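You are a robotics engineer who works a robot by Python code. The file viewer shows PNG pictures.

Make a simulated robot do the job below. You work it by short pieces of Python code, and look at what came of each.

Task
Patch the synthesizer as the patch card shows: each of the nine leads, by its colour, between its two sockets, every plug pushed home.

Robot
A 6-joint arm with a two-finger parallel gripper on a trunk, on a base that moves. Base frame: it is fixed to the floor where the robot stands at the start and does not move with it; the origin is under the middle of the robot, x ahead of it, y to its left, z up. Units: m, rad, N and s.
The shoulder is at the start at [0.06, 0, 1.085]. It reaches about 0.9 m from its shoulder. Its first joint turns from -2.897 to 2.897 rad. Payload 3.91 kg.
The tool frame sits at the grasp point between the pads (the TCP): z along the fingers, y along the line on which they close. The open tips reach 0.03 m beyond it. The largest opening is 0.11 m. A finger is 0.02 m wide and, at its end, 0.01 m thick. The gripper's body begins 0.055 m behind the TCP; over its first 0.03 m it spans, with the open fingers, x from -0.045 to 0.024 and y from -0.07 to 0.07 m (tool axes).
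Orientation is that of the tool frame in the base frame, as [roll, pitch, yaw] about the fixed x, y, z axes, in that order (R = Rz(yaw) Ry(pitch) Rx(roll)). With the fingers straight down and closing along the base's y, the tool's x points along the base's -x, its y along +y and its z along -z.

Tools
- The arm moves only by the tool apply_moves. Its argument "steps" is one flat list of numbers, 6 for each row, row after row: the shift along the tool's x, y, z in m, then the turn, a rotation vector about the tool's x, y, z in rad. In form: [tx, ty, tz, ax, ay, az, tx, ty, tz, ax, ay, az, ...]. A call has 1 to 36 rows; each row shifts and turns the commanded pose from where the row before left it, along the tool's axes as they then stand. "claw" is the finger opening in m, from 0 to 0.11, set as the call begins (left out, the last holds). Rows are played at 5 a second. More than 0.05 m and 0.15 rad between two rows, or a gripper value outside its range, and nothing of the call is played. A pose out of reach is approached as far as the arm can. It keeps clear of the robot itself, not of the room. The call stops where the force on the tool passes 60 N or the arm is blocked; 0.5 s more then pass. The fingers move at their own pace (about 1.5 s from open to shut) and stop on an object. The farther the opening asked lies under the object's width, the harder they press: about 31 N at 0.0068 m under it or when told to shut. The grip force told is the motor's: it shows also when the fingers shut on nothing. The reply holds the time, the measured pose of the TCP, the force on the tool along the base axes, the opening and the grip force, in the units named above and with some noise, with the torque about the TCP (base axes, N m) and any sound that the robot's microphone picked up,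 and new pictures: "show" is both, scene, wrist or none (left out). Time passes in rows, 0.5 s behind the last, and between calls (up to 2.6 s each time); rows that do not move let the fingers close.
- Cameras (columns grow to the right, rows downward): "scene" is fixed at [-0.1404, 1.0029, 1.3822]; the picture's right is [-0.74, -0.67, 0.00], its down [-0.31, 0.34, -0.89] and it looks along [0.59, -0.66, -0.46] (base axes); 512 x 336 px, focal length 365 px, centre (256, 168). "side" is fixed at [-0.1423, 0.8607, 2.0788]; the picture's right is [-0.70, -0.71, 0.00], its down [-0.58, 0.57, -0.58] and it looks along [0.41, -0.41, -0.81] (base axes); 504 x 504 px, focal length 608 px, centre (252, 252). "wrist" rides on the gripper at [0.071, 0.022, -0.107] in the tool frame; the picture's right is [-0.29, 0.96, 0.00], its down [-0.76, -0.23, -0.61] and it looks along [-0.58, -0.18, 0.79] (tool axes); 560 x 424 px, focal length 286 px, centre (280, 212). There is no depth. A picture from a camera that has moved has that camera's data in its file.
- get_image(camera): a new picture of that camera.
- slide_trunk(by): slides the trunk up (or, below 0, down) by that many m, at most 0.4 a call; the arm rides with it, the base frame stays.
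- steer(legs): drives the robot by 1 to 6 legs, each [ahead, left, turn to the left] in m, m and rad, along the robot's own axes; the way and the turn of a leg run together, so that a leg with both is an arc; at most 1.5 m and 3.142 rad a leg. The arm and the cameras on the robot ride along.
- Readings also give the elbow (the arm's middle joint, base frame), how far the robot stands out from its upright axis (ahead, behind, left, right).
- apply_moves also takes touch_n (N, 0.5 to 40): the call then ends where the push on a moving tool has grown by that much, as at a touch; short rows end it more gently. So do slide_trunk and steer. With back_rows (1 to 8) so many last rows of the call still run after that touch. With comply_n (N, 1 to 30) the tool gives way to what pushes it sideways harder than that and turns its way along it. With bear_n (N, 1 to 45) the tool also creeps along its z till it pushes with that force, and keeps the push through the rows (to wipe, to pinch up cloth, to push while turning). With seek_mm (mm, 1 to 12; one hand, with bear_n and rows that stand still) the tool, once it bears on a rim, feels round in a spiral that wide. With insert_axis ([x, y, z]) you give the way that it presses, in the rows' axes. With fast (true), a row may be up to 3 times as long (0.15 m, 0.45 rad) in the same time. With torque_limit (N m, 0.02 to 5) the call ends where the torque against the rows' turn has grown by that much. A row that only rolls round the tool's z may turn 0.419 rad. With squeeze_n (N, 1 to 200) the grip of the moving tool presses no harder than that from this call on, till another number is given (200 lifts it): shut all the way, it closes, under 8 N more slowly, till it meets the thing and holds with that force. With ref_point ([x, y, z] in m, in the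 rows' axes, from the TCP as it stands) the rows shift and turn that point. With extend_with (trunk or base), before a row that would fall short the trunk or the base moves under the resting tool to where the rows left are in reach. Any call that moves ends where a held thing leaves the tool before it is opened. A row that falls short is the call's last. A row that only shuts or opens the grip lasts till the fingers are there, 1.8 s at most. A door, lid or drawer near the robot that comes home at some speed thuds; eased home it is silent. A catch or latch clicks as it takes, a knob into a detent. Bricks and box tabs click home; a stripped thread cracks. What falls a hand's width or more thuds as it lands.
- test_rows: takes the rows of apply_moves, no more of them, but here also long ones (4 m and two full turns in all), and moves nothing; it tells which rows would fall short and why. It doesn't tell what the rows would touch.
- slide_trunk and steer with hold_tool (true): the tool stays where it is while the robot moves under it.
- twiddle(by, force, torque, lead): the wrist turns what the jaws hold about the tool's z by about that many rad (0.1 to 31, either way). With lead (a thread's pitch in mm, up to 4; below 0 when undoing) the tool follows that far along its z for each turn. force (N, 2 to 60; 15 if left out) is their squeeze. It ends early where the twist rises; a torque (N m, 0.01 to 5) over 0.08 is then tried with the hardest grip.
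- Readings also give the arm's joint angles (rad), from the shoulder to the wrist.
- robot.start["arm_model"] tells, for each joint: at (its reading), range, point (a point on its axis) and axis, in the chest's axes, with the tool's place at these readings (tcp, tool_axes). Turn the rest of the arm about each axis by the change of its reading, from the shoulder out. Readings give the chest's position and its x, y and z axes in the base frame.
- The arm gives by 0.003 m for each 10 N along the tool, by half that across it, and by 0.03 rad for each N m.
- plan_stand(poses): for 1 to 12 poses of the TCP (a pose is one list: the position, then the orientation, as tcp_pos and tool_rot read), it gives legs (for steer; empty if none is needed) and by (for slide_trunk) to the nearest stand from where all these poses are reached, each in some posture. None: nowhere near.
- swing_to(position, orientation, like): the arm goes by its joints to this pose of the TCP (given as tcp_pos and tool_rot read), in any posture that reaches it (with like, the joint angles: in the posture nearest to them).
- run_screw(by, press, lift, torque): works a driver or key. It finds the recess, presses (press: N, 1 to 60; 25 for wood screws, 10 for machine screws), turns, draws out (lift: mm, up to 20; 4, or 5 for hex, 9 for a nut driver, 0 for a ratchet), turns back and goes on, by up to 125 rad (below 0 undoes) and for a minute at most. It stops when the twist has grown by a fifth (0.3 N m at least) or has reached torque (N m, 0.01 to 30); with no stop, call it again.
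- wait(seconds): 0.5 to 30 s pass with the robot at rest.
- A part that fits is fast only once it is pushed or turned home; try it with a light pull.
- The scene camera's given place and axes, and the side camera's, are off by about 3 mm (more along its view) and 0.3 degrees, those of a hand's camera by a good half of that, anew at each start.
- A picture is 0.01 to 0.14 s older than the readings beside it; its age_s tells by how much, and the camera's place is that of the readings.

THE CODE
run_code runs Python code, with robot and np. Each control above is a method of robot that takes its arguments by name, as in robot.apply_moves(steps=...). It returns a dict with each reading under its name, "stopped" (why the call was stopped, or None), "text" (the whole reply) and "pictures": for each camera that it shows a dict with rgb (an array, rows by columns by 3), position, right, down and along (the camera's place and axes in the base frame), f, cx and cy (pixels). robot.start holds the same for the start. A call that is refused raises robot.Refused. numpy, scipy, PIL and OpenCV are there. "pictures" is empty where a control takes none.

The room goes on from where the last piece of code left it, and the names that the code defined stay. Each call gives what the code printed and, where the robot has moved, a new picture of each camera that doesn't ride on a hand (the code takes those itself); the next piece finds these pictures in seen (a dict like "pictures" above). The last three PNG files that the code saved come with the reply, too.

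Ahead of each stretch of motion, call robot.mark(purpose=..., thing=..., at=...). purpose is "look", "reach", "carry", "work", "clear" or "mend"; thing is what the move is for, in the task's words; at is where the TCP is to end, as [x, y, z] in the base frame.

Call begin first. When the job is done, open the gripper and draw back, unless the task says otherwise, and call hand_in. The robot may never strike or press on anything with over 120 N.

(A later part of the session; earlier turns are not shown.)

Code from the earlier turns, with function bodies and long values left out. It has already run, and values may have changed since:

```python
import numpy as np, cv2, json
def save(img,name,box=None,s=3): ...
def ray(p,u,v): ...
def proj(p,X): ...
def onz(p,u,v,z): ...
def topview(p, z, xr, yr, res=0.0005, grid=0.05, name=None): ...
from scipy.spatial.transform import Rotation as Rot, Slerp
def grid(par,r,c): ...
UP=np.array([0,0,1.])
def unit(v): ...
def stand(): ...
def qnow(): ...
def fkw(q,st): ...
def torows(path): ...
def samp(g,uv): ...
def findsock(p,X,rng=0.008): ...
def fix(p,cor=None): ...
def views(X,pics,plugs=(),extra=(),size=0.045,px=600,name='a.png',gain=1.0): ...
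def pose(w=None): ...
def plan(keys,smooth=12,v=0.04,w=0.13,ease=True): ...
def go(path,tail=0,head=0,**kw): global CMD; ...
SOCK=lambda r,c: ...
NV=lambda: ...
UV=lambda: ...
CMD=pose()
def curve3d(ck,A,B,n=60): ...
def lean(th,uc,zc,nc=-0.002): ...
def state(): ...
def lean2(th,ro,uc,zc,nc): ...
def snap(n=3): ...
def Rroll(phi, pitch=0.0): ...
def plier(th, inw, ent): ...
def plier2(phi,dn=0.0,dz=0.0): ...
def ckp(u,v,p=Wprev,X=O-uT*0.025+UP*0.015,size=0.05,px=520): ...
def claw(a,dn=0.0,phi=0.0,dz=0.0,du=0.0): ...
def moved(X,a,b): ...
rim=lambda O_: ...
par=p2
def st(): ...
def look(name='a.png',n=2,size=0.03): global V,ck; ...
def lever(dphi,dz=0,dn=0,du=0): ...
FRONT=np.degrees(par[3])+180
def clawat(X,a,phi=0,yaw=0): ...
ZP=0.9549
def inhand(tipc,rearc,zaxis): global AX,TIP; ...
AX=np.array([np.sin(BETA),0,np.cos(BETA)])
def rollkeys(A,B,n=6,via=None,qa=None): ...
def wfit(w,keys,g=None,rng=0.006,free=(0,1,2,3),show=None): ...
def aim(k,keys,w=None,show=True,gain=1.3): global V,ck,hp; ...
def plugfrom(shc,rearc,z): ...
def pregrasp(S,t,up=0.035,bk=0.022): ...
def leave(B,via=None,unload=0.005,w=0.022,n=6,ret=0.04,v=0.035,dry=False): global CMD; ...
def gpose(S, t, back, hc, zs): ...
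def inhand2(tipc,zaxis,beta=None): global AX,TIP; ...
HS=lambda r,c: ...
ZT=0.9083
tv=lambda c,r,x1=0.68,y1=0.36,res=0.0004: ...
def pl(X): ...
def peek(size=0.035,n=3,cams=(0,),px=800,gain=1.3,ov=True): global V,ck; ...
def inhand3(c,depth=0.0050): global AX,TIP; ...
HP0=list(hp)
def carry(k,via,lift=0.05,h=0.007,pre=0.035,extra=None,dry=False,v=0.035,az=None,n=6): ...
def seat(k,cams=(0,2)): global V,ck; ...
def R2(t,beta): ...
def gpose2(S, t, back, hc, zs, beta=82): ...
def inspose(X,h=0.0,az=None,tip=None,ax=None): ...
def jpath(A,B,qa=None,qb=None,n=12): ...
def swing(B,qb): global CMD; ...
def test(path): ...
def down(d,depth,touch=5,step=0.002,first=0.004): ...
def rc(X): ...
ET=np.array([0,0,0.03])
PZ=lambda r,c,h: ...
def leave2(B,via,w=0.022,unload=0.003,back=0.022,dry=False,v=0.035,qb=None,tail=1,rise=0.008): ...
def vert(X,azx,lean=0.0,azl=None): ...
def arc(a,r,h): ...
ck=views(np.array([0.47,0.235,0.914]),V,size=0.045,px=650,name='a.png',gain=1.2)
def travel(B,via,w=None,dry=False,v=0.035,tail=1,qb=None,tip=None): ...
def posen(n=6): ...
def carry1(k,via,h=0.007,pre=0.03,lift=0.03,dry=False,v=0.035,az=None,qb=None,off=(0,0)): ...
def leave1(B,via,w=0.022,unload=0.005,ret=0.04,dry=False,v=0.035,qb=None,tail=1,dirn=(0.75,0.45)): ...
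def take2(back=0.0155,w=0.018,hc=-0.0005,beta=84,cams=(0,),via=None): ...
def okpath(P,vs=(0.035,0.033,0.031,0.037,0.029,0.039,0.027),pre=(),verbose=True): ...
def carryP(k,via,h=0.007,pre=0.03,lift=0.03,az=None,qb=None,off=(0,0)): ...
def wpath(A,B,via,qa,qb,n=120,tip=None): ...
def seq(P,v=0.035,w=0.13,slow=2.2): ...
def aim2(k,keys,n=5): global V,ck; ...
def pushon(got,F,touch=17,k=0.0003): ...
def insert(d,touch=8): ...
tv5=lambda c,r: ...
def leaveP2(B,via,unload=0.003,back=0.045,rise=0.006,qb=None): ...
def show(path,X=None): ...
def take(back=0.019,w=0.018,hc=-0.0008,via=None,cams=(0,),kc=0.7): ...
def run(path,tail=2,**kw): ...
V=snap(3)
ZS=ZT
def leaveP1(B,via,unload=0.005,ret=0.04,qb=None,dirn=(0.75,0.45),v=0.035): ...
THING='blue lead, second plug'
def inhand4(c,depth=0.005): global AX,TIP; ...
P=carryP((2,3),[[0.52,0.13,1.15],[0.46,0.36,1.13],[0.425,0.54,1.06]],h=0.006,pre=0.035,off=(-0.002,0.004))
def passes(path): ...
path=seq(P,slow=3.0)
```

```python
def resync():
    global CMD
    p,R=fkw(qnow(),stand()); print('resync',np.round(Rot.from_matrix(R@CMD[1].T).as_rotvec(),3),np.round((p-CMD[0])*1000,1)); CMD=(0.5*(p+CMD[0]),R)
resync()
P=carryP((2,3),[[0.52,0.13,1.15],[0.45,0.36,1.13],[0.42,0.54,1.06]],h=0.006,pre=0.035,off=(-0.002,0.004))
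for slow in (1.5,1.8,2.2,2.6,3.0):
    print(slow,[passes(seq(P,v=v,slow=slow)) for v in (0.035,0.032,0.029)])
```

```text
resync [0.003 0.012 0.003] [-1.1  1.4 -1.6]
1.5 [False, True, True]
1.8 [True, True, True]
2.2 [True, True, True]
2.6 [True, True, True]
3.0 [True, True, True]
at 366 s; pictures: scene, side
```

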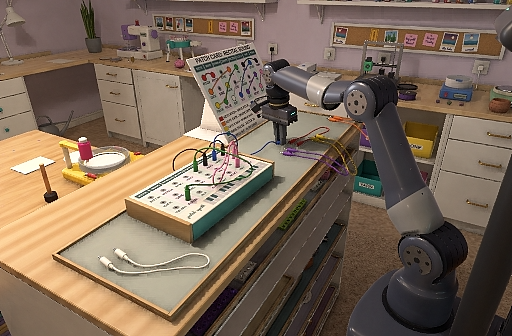

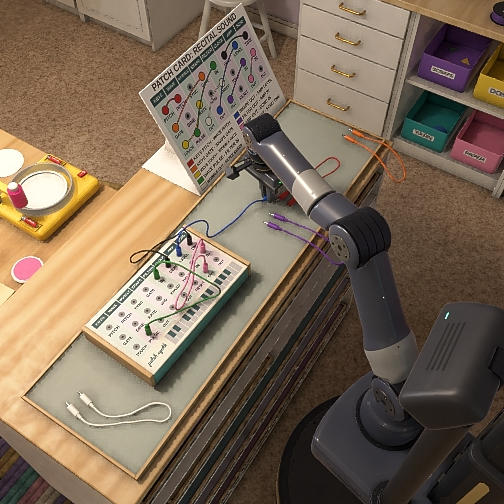

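```python
robot.mark(purpose='carry',thing=THING,at=[float(x) for x in P[-1][0]])
r=run(seq(P,slow=2.2))
hp=[0.4831,0.5087,0.955,0.164,0.038,0.038]
d=aim2((2,3),[(1,0),(0,0),(0,1),(1,1),(2,0),(2,5),(1,5),(2,4),(1,4)])
ck2=views(SOCK(1.5,4.5)+UP*0.03,V[1:],size=0.19,px=800,name='b.png',gain=1.1)
```

```text
rows 28 ok True qend [-0.79  0.18  1.94  1.05 -0.74  2.3 ] min|q6| 0.01 maxstep [0.09 0.09 0.09 0.08 0.14 0.12]
t 373.1 tcp [0.4182, 0.5147, 0.9918] F [1.2, 0.2, 0.4] M [-0.02, -0.02, -0.03] w 0.0106 ff 30.9 q [-0.773, 0.187, 0.0, 1.936, 1.03, -0.735, 2.323] stop None
  >> ['mean force: [0.1, -0.12, 0.4]', "joints allow a turn about the tool's z of: [0.698, -5.236]"]
  err mm [ 2.2 -1.1  0.3] rot [ 0.002 -0.002  0.003]
[((1, 0), 52, [-4.7, 8.8]), ((0, 0), 48, [0.0, -0.3]), ((0, 1), 49, [0.0, -0.2]), ((1, 1), 50, [0.7, -1.3]), ((2, 0), 58, [0.2, 0.1]), ((2, 5), 66, [0.1, 0.8]), ((1, 5), 39, [-2.1, -0.9]), ((2, 4), 56, [0.3, 0.6]), ((1, 4), 42, [-7.1, -0.2])]
[0.4827 0.5087 0.9543 0.1671 0.038  0.038 ]
hole-tip n,u,z [-1.78  2.28 -6.06] axis [0.002 0.002]
at 373 s; pictures: scene, side, a.png, w.png, b.png
```

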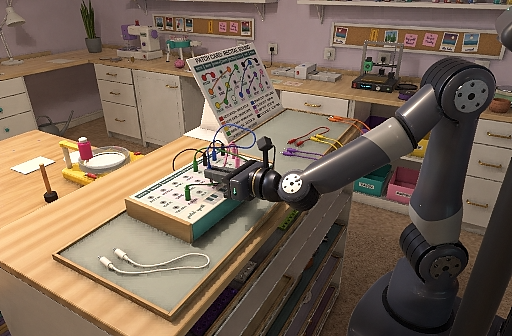

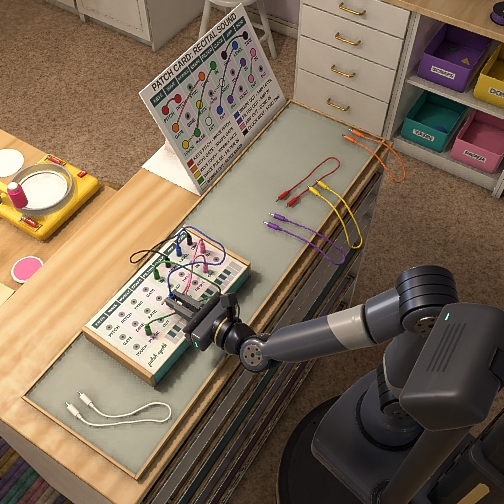

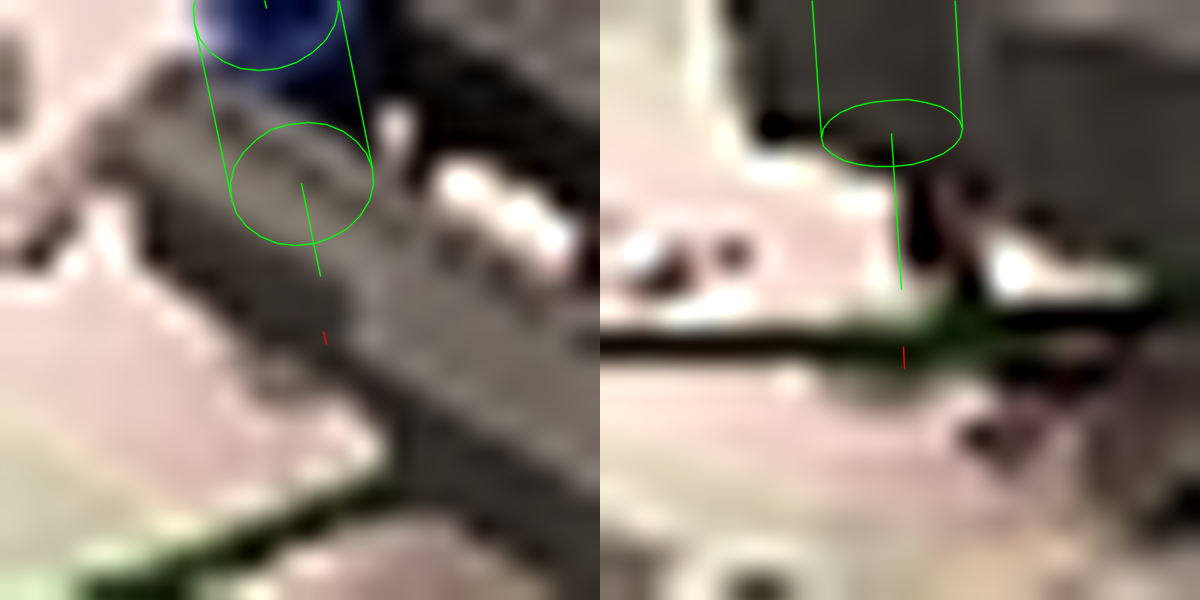

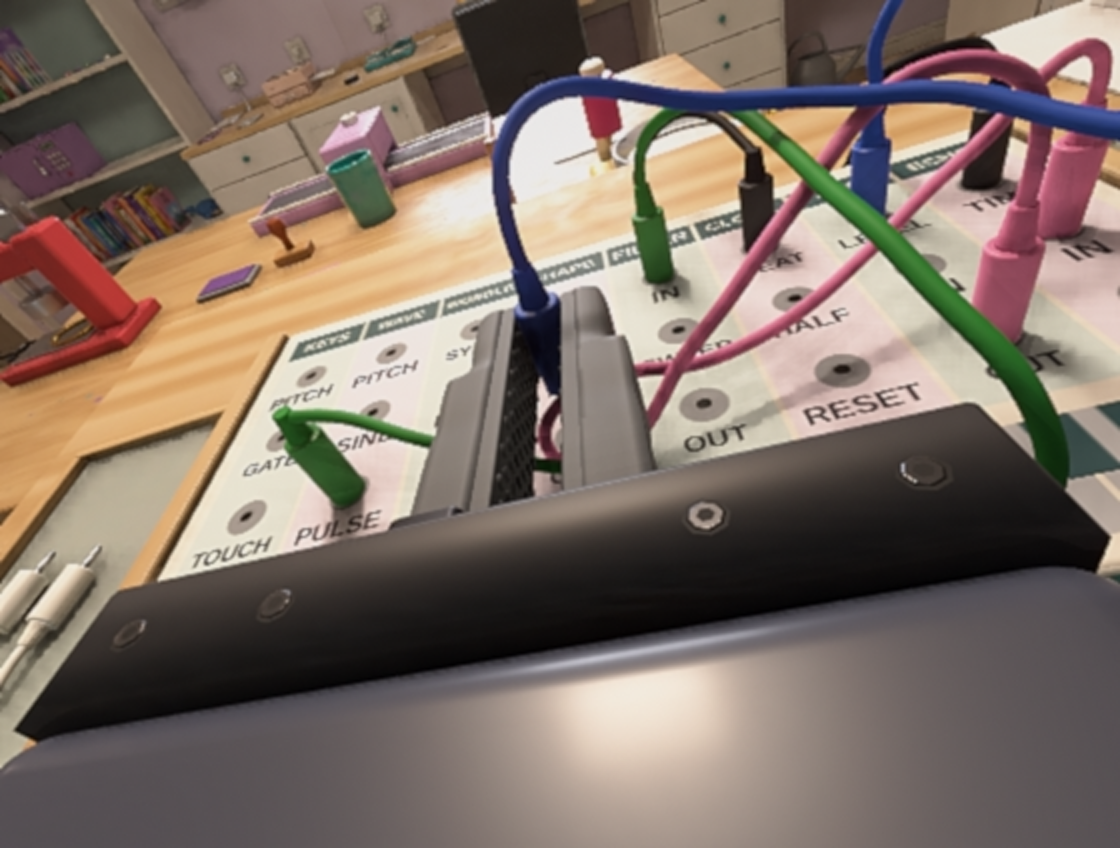

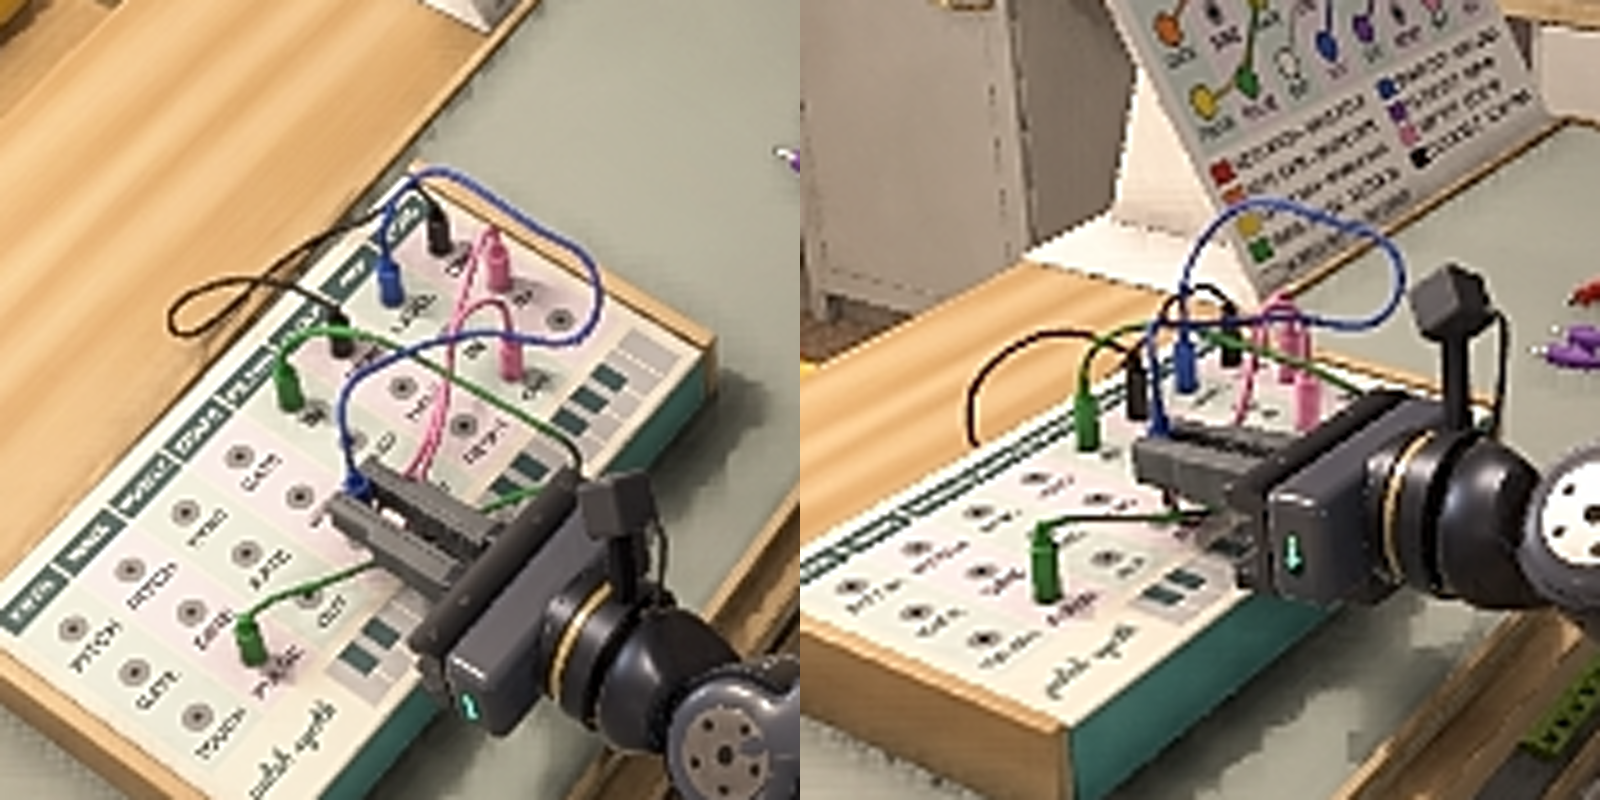

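```python
V=snap(10)
d=aim((2,3),[(0,0),(0,1),(2,0),(2,5),(2,4)],show=False); p_,R_=pose(V[0]); H=grid(hp,2,3)
circ=[(H+np.c_[np.cos(np.linspace(0,6.3,30)),np.sin(np.linspace(0,6.3,30)),np.zeros(30)]*0.0075,(255,255,0))]
ck=views(H+UP*0.005-NV()*0.005,[V[0],V[2]],size=0.035,px=850,name='a.png',gain=1.5,extra=circ+[([p_+R_@TIP,p_+R_@(TIP-AX*0.0135)],(0,255,0))])
```

```text
[((0, 0), 47, [-0.2, -0.2]), ((0, 1), 49, [-0.1, -0.2]), ((2, 0), 58, [0.2, 0.2]), ((2, 5), 66, [-0.2, 0.1]), ((2, 4), 56, [0.2, 0.0])]
[0.4831 0.5088 0.9543 0.1706 0.038  0.038 ]
hole-tip n,u,z [-1.42  2.2  -6.04] axis [0.002 0.002]
at 373 s; pictures: a.png
```

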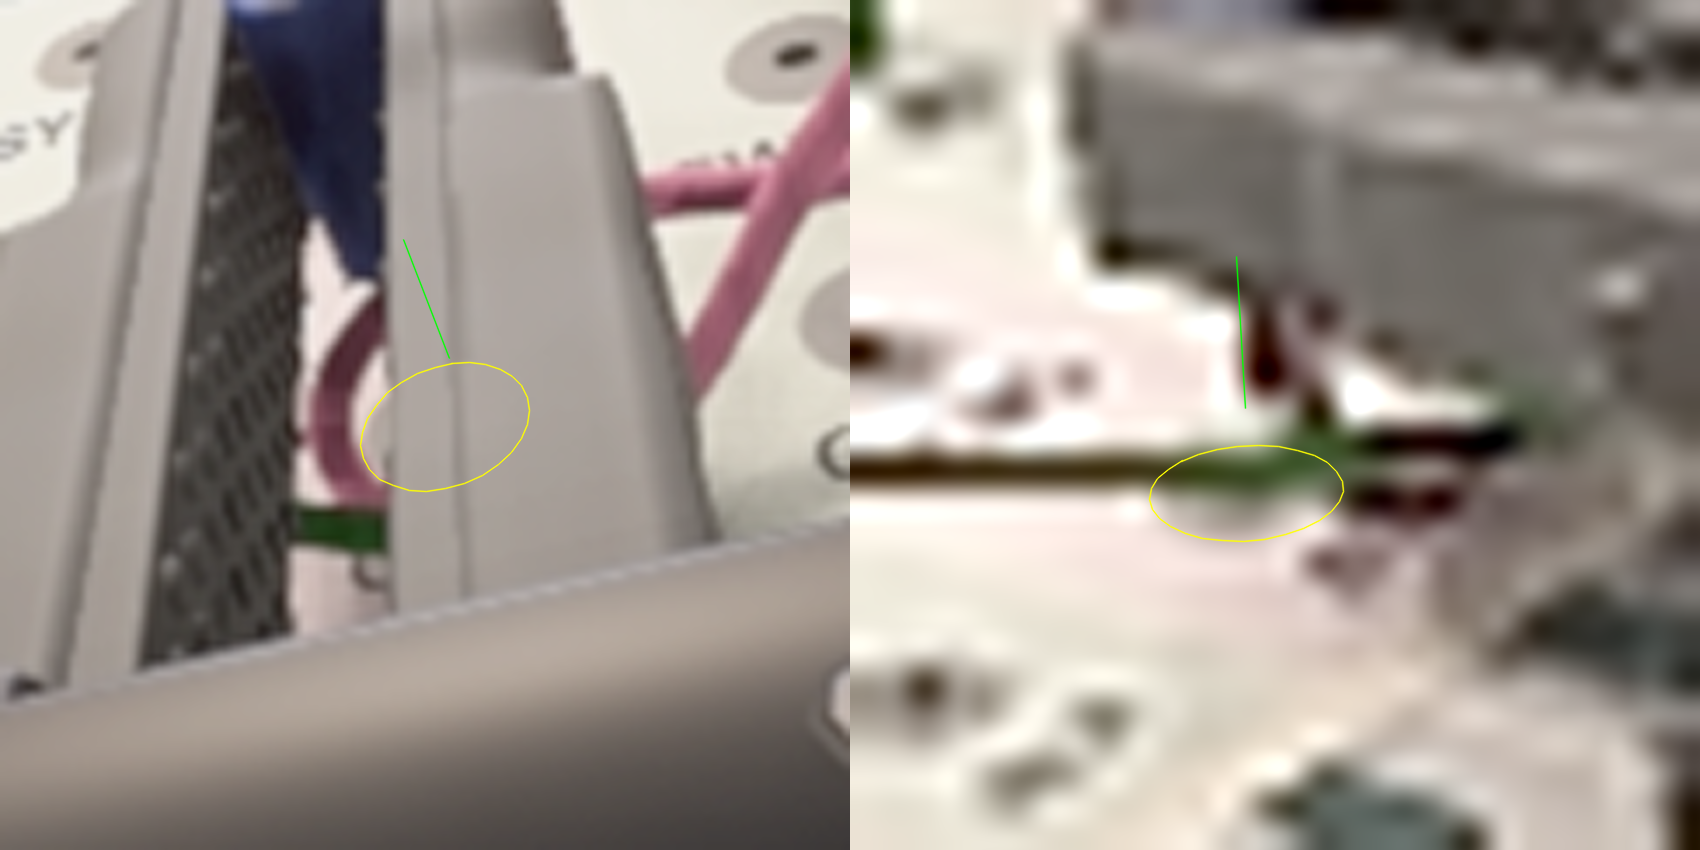

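```python
rel=lambda X:np.round([(X-H)@NV()*1e3,(X-H)@UV()*1e3,(X[2]-H[2])*1e3],1).tolist()
print('pink',[(rel(X),e) for X,e in curve3d(ck,[(375,310),(345,350),(328,410),(340,465),(375,495)],[(1320,300),(1275,320),(1268,360),(1310,400),(1335,450),(1380,497),(1450,500)],120)])
print('green',[(rel(X),e) for X,e in curve3d(ck,[(305,522),(380,532)],[(1100,470),(1250,468),(1350,447),(1500,438)],120)])
```

```text
pink [([-4.8, 0.8, 17.7], [0.0004, 0.0004]), ([-6.7, 3.7, 16.6], [0.0, 0.0]), ([-11.2, 5.7, 15.0], [0.0, 0.0]), ([-13.9, 5.8, 11.7], [0.0, 0.0]), ([-14.7, 4.0, 8.4], [0.0, 0.0])]
green [([-22.2, 7.7, 14.8], [0.0, 0.0]), ([-23.2, 2.5, 13.0], [0.0, 0.0])]
at 373 s; pictures: none, as the robot has not moved
```

```python
p0,R0=CMD; c0=p0+d*[1,1,1]   # pin tip at the hole's mouth
off=lambda n,u,z:(c0+NV()*n/1e3+UV()*u/1e3+UP*z/1e3,R0)
keys=[off(2,0,24),off(3,14,27),off(3,28,20),off(2,29,4),off(0,15,3),off(0,-13,3),off(0,0,3.5)]
robot.mark(purpose='work',thing='blue lead, second plug (pink loop pushed off SHAPE OUT)',at=[float(x) for x in keys[-1][0]])
r=go(plan(keys,smooth=1.5,v=0.010),tail=2)
V=snap(8)
d=aim((2,3),[(0,0),(0,1),(2,0),(2,5),(2,4)],show=False); p_,R_=pose(V[0]); H=grid(hp,2,3)
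circ=[(H+np.c_[np.cos(np.linspace(0,6.3,30)),np.sin(np.linspace(0,6.3,30)),np.zeros(30)]*0.0075,(255,255,0))]
ck=views(H+UP*0.005-NV()*0.005,[V[0],V[2]],size=0.04,px=850,name='a.png',gain=1.3,extra=circ+[([p_+R_@TIP,p_+R_@(TIP-AX*0.0135)],(0,255,0))])
save(V[0]['rgb'],'w.png',None,2)
```

```text
rows 13 ok True qend [-0.79  0.19  1.94  1.05 -0.75  2.31] min|q6| 0.72 maxstep [0.03 0.02 0.02 0.04 0.02 0.04]
t 376.5 tcp [0.4136, 0.5169, 0.9865] F [-0.8, 0.8, 0.2] M [0.02, 0.0, -0.01] w 0.0106 ff 30.4 q [-0.792, 0.194, 0.0, 1.943, 1.044, -0.759, 2.321] stop None
  >> ['mean force: [0.01, 0.2, -0.11]', "joints allow a turn about the tool's z of: [0.698, -5.236]"]
  err mm [ 1.2 -0.1 -1. ] rot [ 0.002 -0.003 -0.005]
[((0, 0), 46, [0.1, 0.1]), ((0, 1), 47, [-0.4, 0.6]), ((2, 0), 56, [0.1, -0.5]), ((2, 5), 34, [1.3, -1.5]), ((2, 4), 53, [-3.2, 2.1])]
[0.485  0.5108 0.9526 0.1606 0.038  0.038 ]
hole-tip n,u,z [ 3.12  1.08 -3.9 ] axis [0.003 0.001]
at 376 s; pictures: scene, side, a.png, w.png
```

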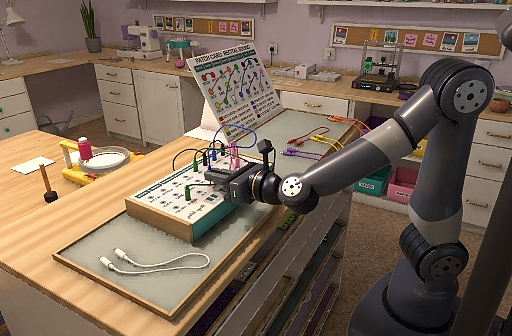

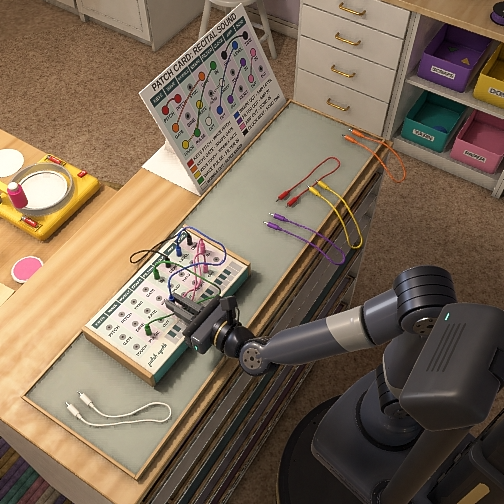

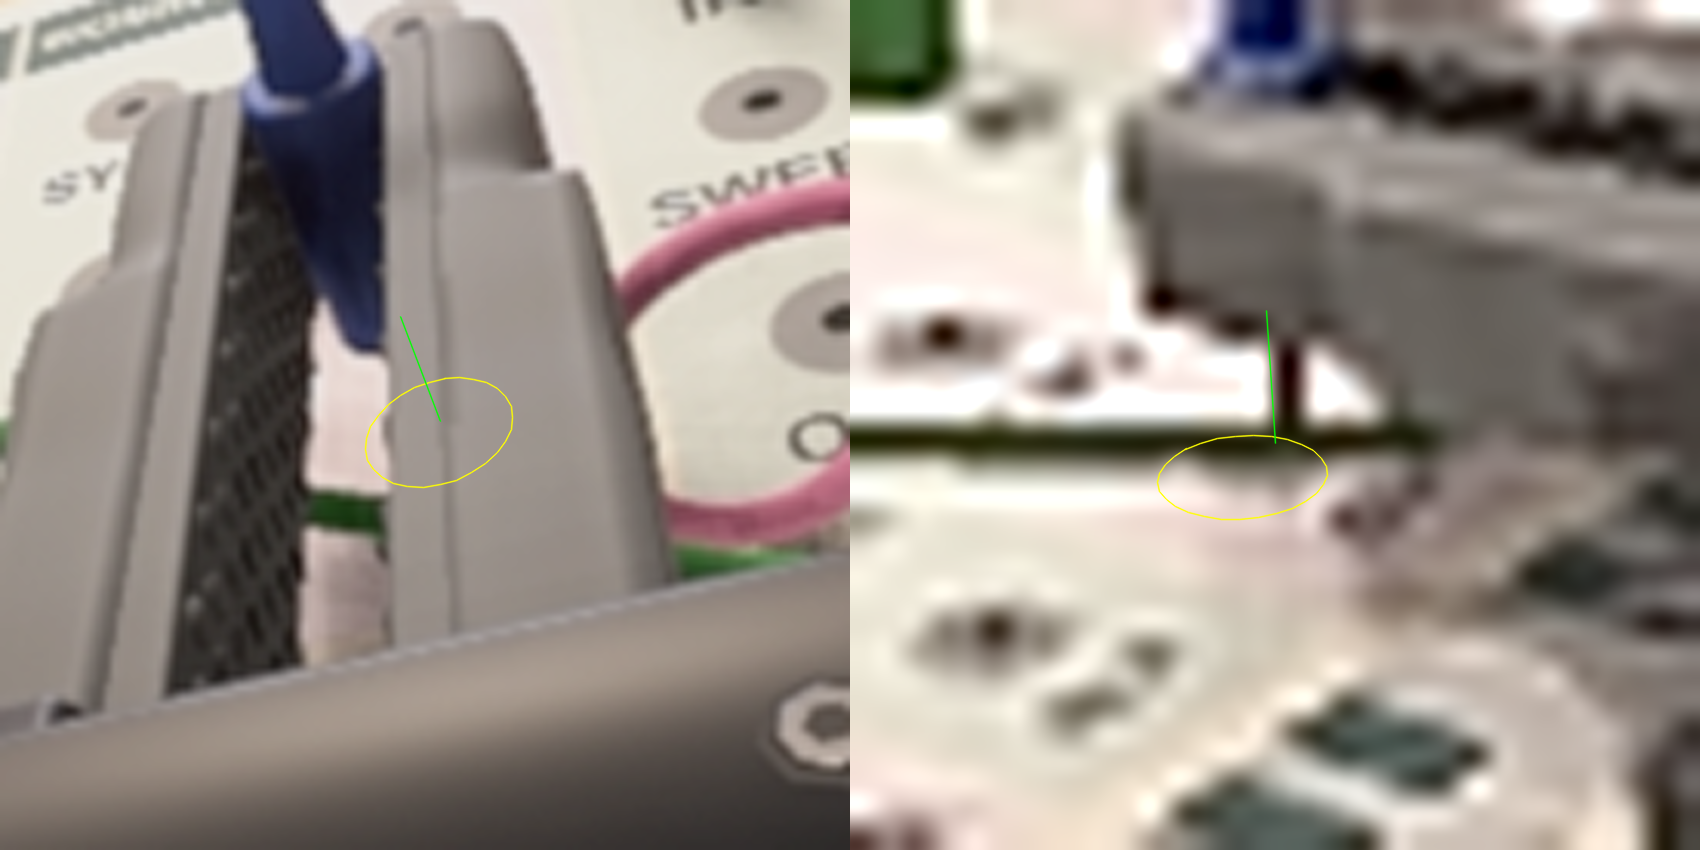

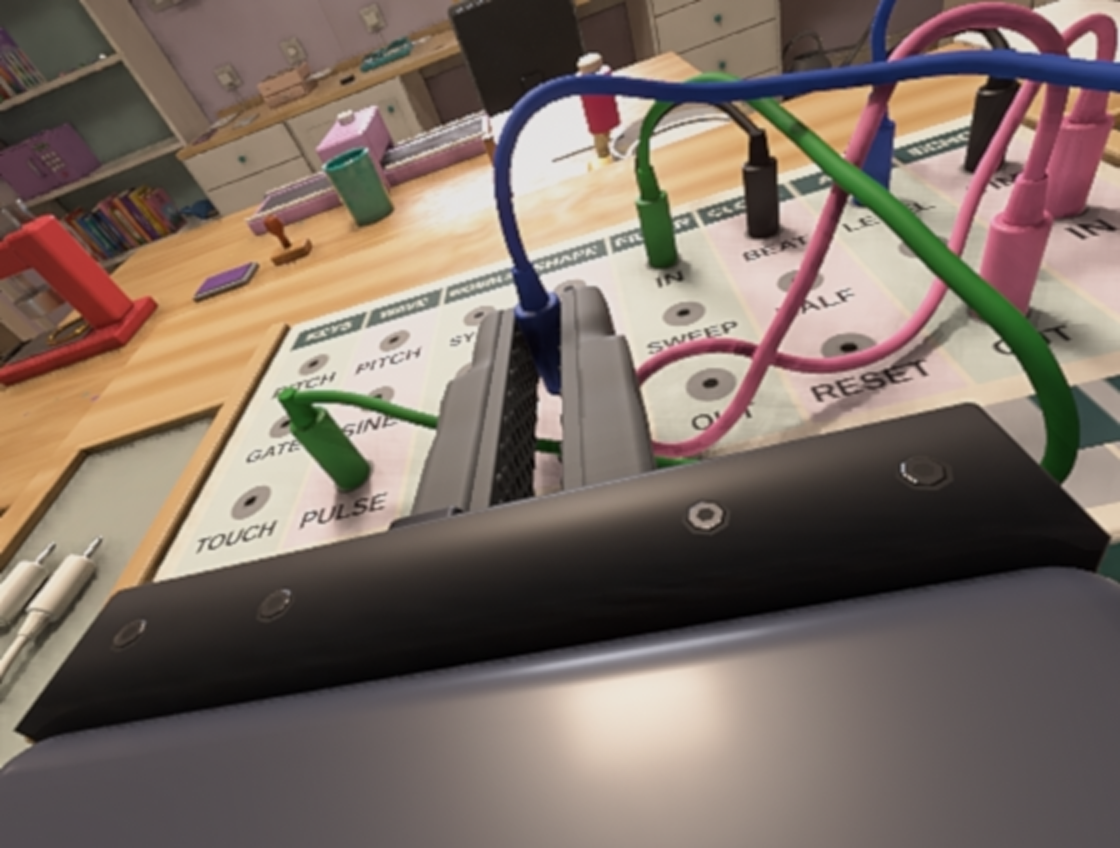

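```python
hp=[0.4831,0.5088,0.9543,0.166,0.038,0.038]
d=aim2((2,3),[(0,0),(0,1),(2,0),(1,4),(2,4)])
```

```text
[((0, 0), 46, [-0.2, -0.2]), ((0, 1), 47, [-0.2, -0.1]), ((2, 0), 56, [0.2, -0.0]), ((1, 4), 52, [-0.2, 0.0]), ((2, 4), 53, [0.2, 0.1])]
[0.4844 0.509  0.954  0.1696 0.038  0.038 ]
hole-tip n,u,z [ 2.13 -0.91 -2.48] axis [0.003 0.001]
at 376 s; pictures: a.png, w.png
```

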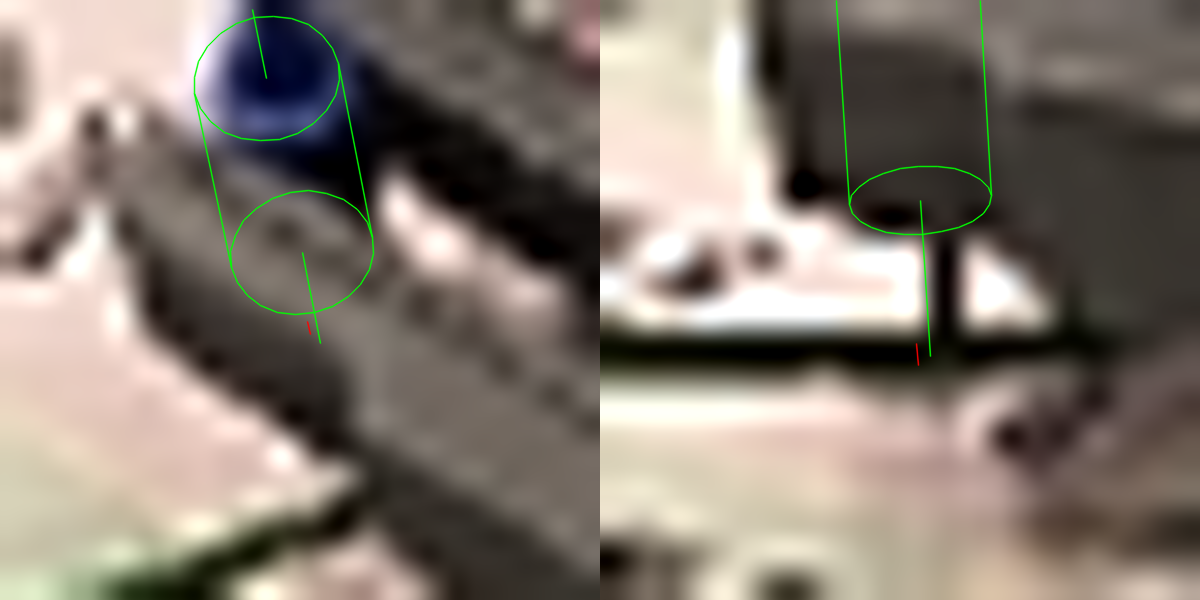

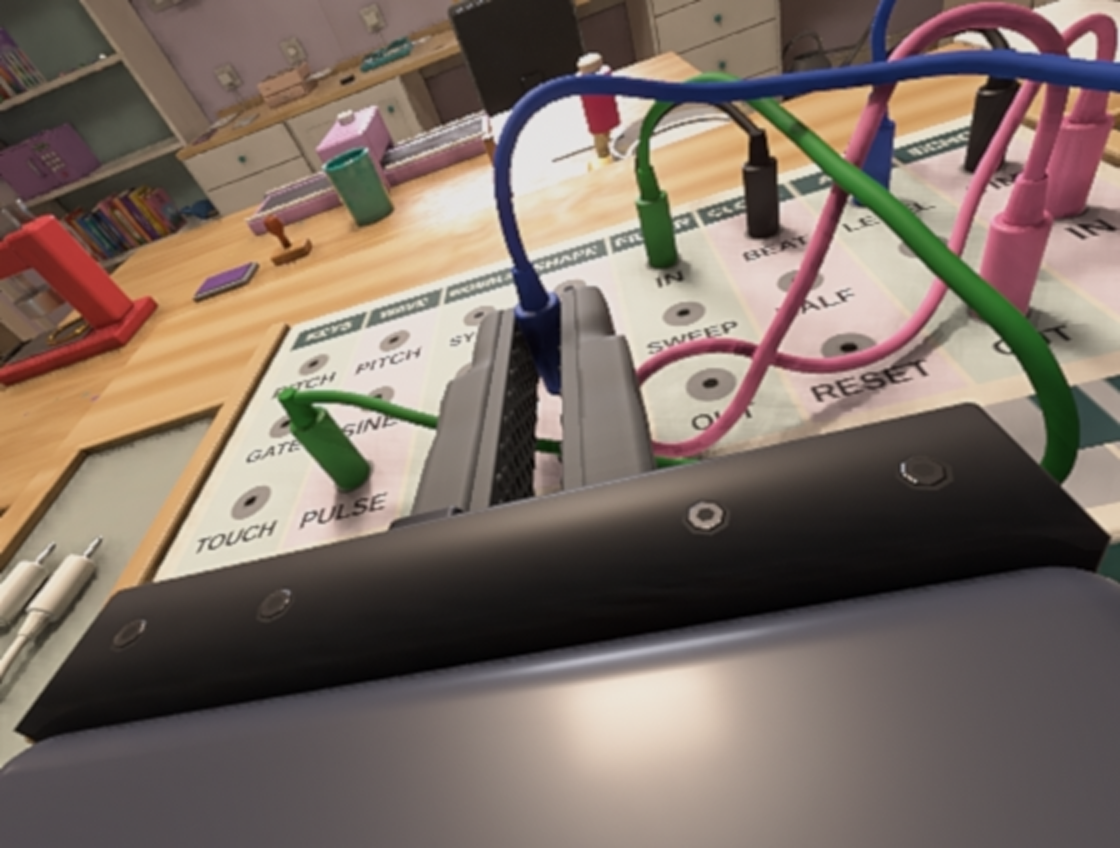

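```python
def scene_check(k,keys,d,hs=(0.005,0.008,0.011),pic=None):
    pic=pic or V[2]; f=fix(pic); g=pic['rgb'].astype(float).mean(2)
    offs=[]
    for kk in keys:
        uv,s=findsock(f,grid(par,*kk),0.003); offs.append(uv-proj(f,grid(par,*kk)))
    offs=np.array(offs); o=np.median(offs,0); print('offs',np.round(offs,2).tolist())
    Hs=grid(par,*k); out=[]
    for h in hs:
        ns=np.arange(-7,7.01,0.25)
        val=np.array([samp(g,proj(f,np.array([Hs+NV()*n/1e3-UV()*d[1]*0-(d@UV())*UV()+UP*(h+dz) for dz in(-0.001,0,0.001)]))+o).mean() for n in ns])
        out.append((round(h*1e3),float(ns[val.argmin()]),int(val.min()),int(val.max())))
    print('pin n relative to the hole (h,n,min,max)',out,' wrist says',round(-(d@NV())*1e3,2))
V=snap(12)
scene_check((2,3),[(1,3),(1,2),(0,3),(0,2),(1,1),(2,2),(0,1)],d,hs=(0.006,0.008,0.010,0.012))
```

```text
offs [[-0.12, 0.02], [0.07, 0.02], [-0.2, 0.13], [0.01, -0.09], [0.42, -0.11], [0.03, -0.04], [-0.04, 0.14]]
pin n relative to the hole (h,n,min,max) [(6, -3.0, 10, 241), (8, -3.25, 13, 245), (10, -3.25, 10, 233), (12, -3.5, 19, 201)]  wrist says -2.13
at 376 s; pictures: none, as the robot has not moved
```

```python
d2=d+NV()*0.0005
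robot.mark(purpose='work',thing='blue lead, second plug into SHAPE OUT',at=[float(x) for x in CMD[0]+d2-UP*0.014])
def down(d,depth,touch=5,step=0.002,first=0.004):
    p0,R0=CMD; h=-d[2]; q0=p0+d*[1,1,0]
    z=min(0.002,max(h-0.0025,0)); zs=[z]
    if np.linalg.norm(d[:2])>0.0015 and h<0.005: zs.append(z)
    while z<h+depth-1e-6:
        z=min(z+(first if z+first<h-0.001 else step),h+depth); zs.append(z)
    path=[CMD]+[(q0-UP*z,R0) for z in zs]
    return go(path,tail=0,touch_n=touch)
r,ok=insert(d2); print(ok)
seat((2,3),cams=(0,2))
save(V[0]['rgb'],'w.png',None,2)
```

```text
rows 8 ok True qend [-0.78  0.21  1.95  1.01 -0.76  2.36] min|q6| 0.74 maxstep [0.01 0.   0.01 0.01 0.02 0.01]
t 378.3 tcp [0.4172, 0.5175, 0.979] F [-1.1, -2.1, 3.2] M [-0.06, -0.02, -0.08] w 0.0106 ff 30.6 q [-0.787, 0.222, 0.0, 1.948, 1.011, -0.777, 2.363] stop None
  >> ["joints allow a turn about the tool's z of: [0.524, -5.236]"]
  err mm [-0.7  0.2 -0.4] rot [ 0.001 -0.004 -0.008]
depth 7.3
rows 7 ok True qend [-0.78  0.24  1.97  0.97 -0.79  2.41] min|q6| 0.76 maxstep [0.   0.01 0.01 0.01 0.01 0.01]
t 380.0 tcp [0.4187, 0.5172, 0.9699] F [2.0, -0.5, 13.4] M [0.01, -0.32, -0.05] w 0.0106 ff 30.6 q [-0.787, 0.243, 0.0, 1.963, 0.969, -0.806, 2.417] stop None
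  >> ["joints allow a turn about the tool's z of: [0.524, -5.411]", 'heard: snap']
  err mm [0.9 0.4 6.6] rot [ 0.005 -0.02  -0.009]
depth 13.1
True
at 380 s; pictures: scene, side, a.png, w.png
```

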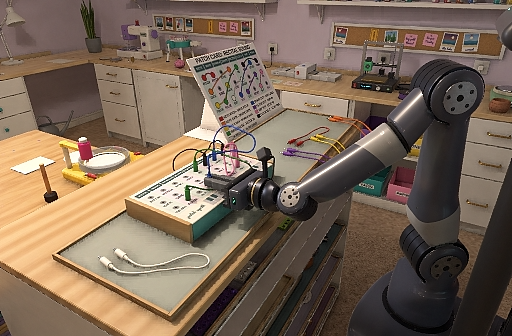

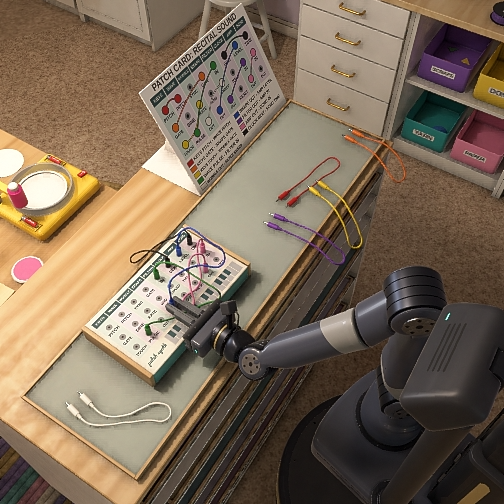

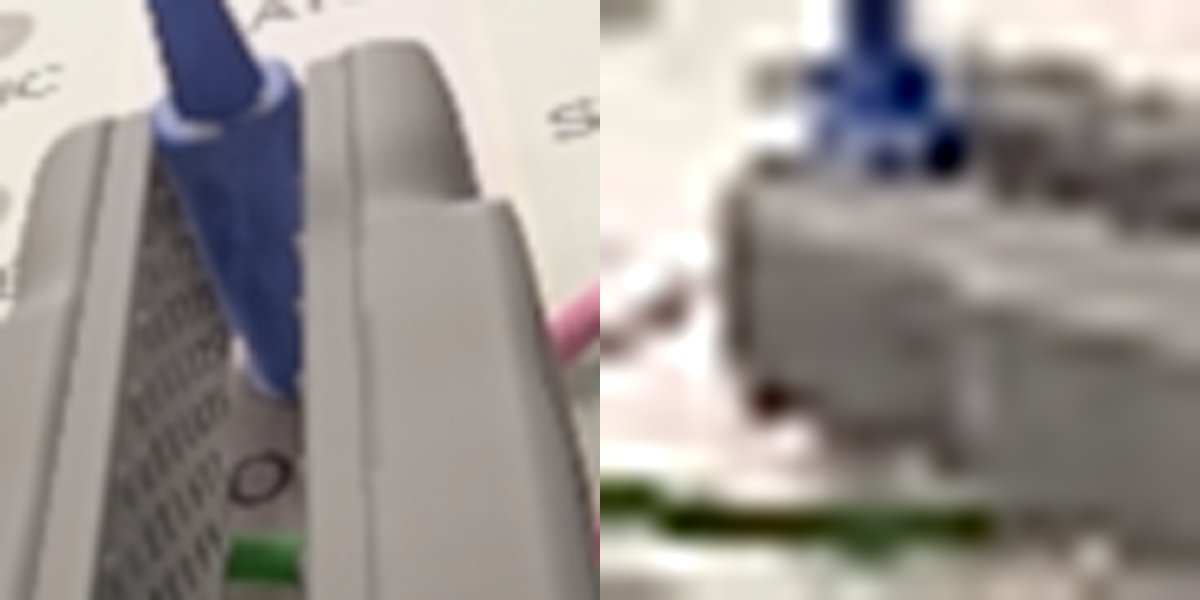

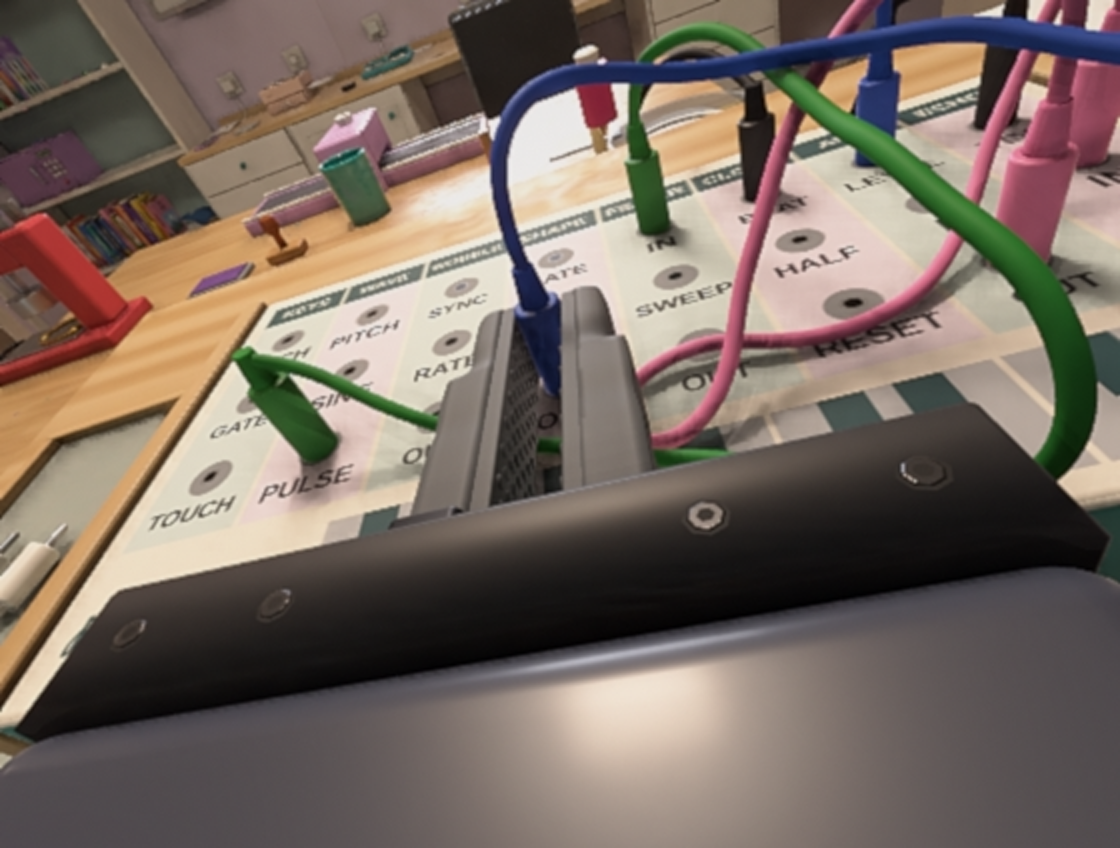

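```python
print(CMD,ET,FRONT,HP0,ZS, NV(),UV())
```

```text
(array([0.4169, 0.5159, 0.9655]), array([[ 0.0982,  0.1589,  0.9824],
       [ 0.0158, -0.9873,  0.1581],
       [ 0.995 ,  0.    , -0.0995]])) [0.   0.   0.03] 189.14146937310264 [0.4825, 0.5075, 0.954, 0.1625, 0.038, 0.038] 0.9083 [0.9873 0.1589 0.    ] [-0.1589  0.9873  0.    ]
at 380 s; pictures: none, as the robot has not moved
```

```python
V=snap(4)
print([ (v.get('position'),v['rgb'].shape) for v in V])
topview(fix(V[1]),ZT+0.005,(0.33,0.68),(-0.25,0.36),name='t.png')
topview(fix(V[1]),ZP,(0.30,0.62),(0.30,0.86),name='p.png')
save(V[2]['rgb'],'s.png',None,2)
```

```text
[(array([0.3211, 0.4798, 1.0512]), (424, 560, 3)), (array([-0.1423,  0.8607,  2.0788]), (504, 504, 3)), (array([-0.1404,  1.0029,  1.3822]), (336, 512, 3))]
at 380 s; pictures: t.png, p.png, s.png
```

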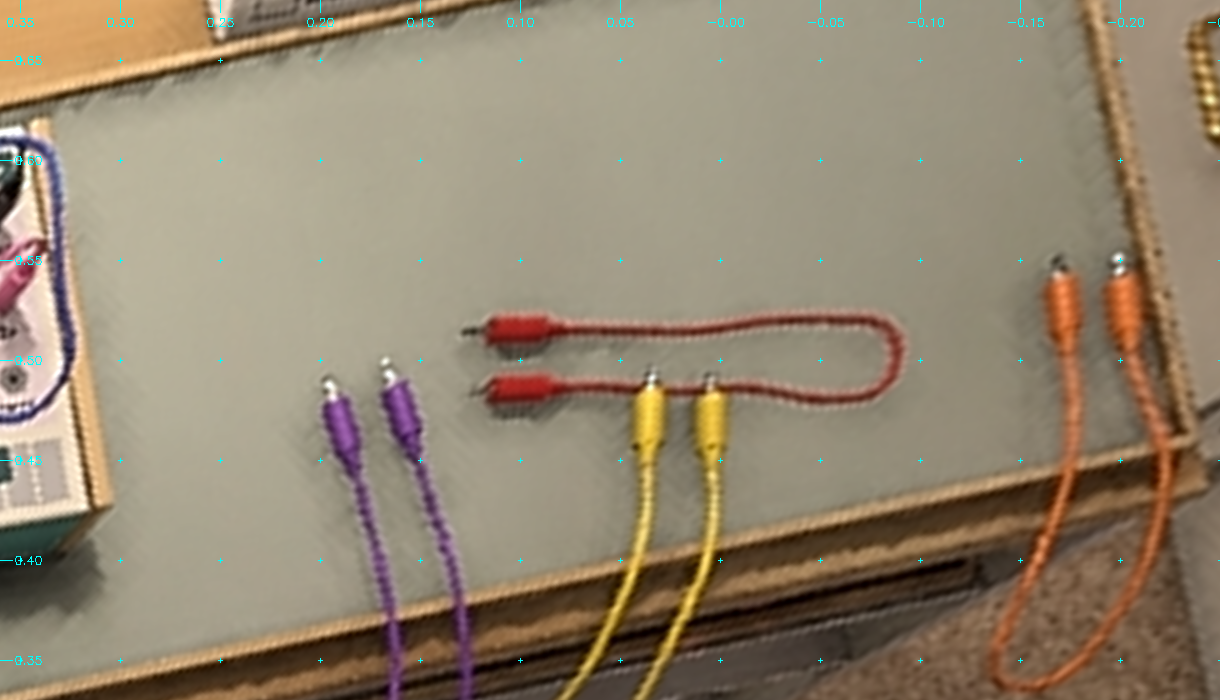

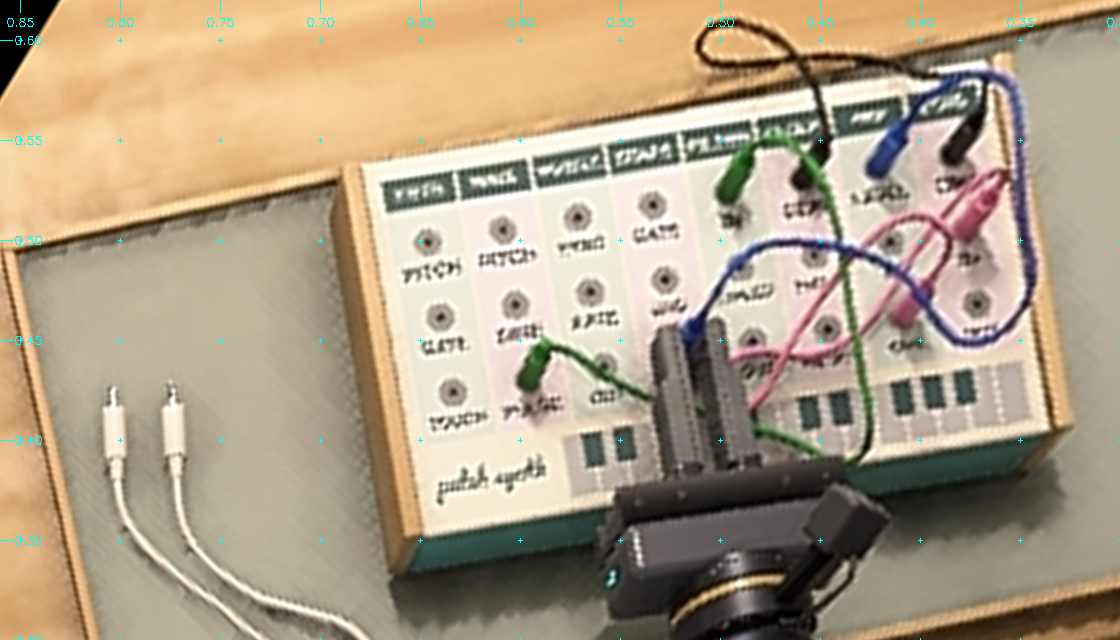

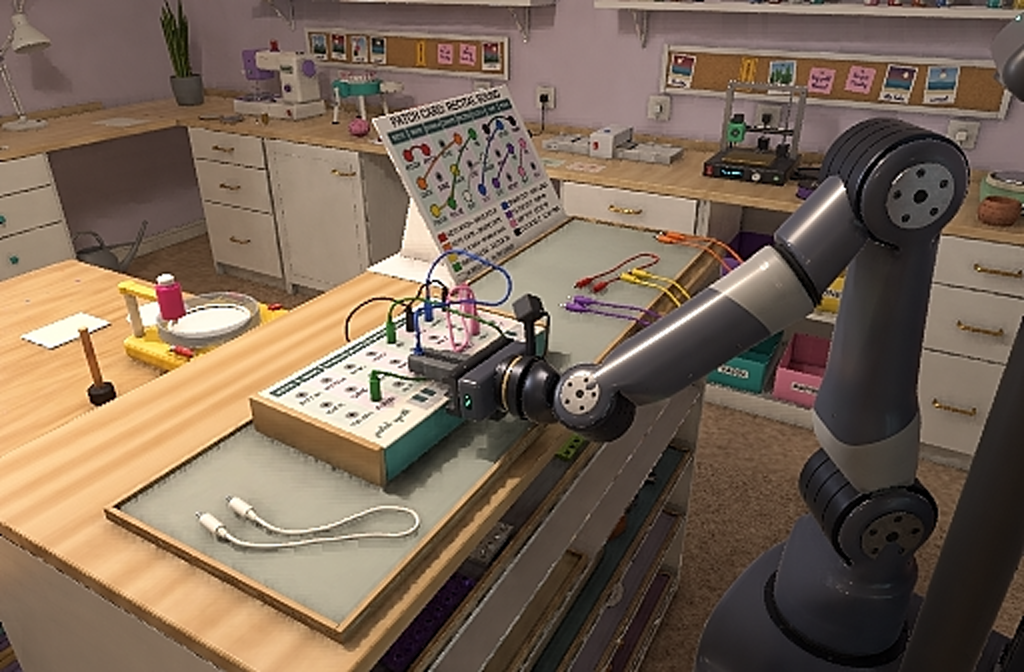

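```python
save(V[1]['rgb'],'s.png',None,2)
save(V[0]['rgb'],'w.png',None,2)
ck=views(np.array([0.475,0.176,ZT+0.005]),V[1:],size=0.05,px=700,name='a.png',gain=1.1)
```

```text
at 380 s; pictures: s.png, w.png, a.png
```

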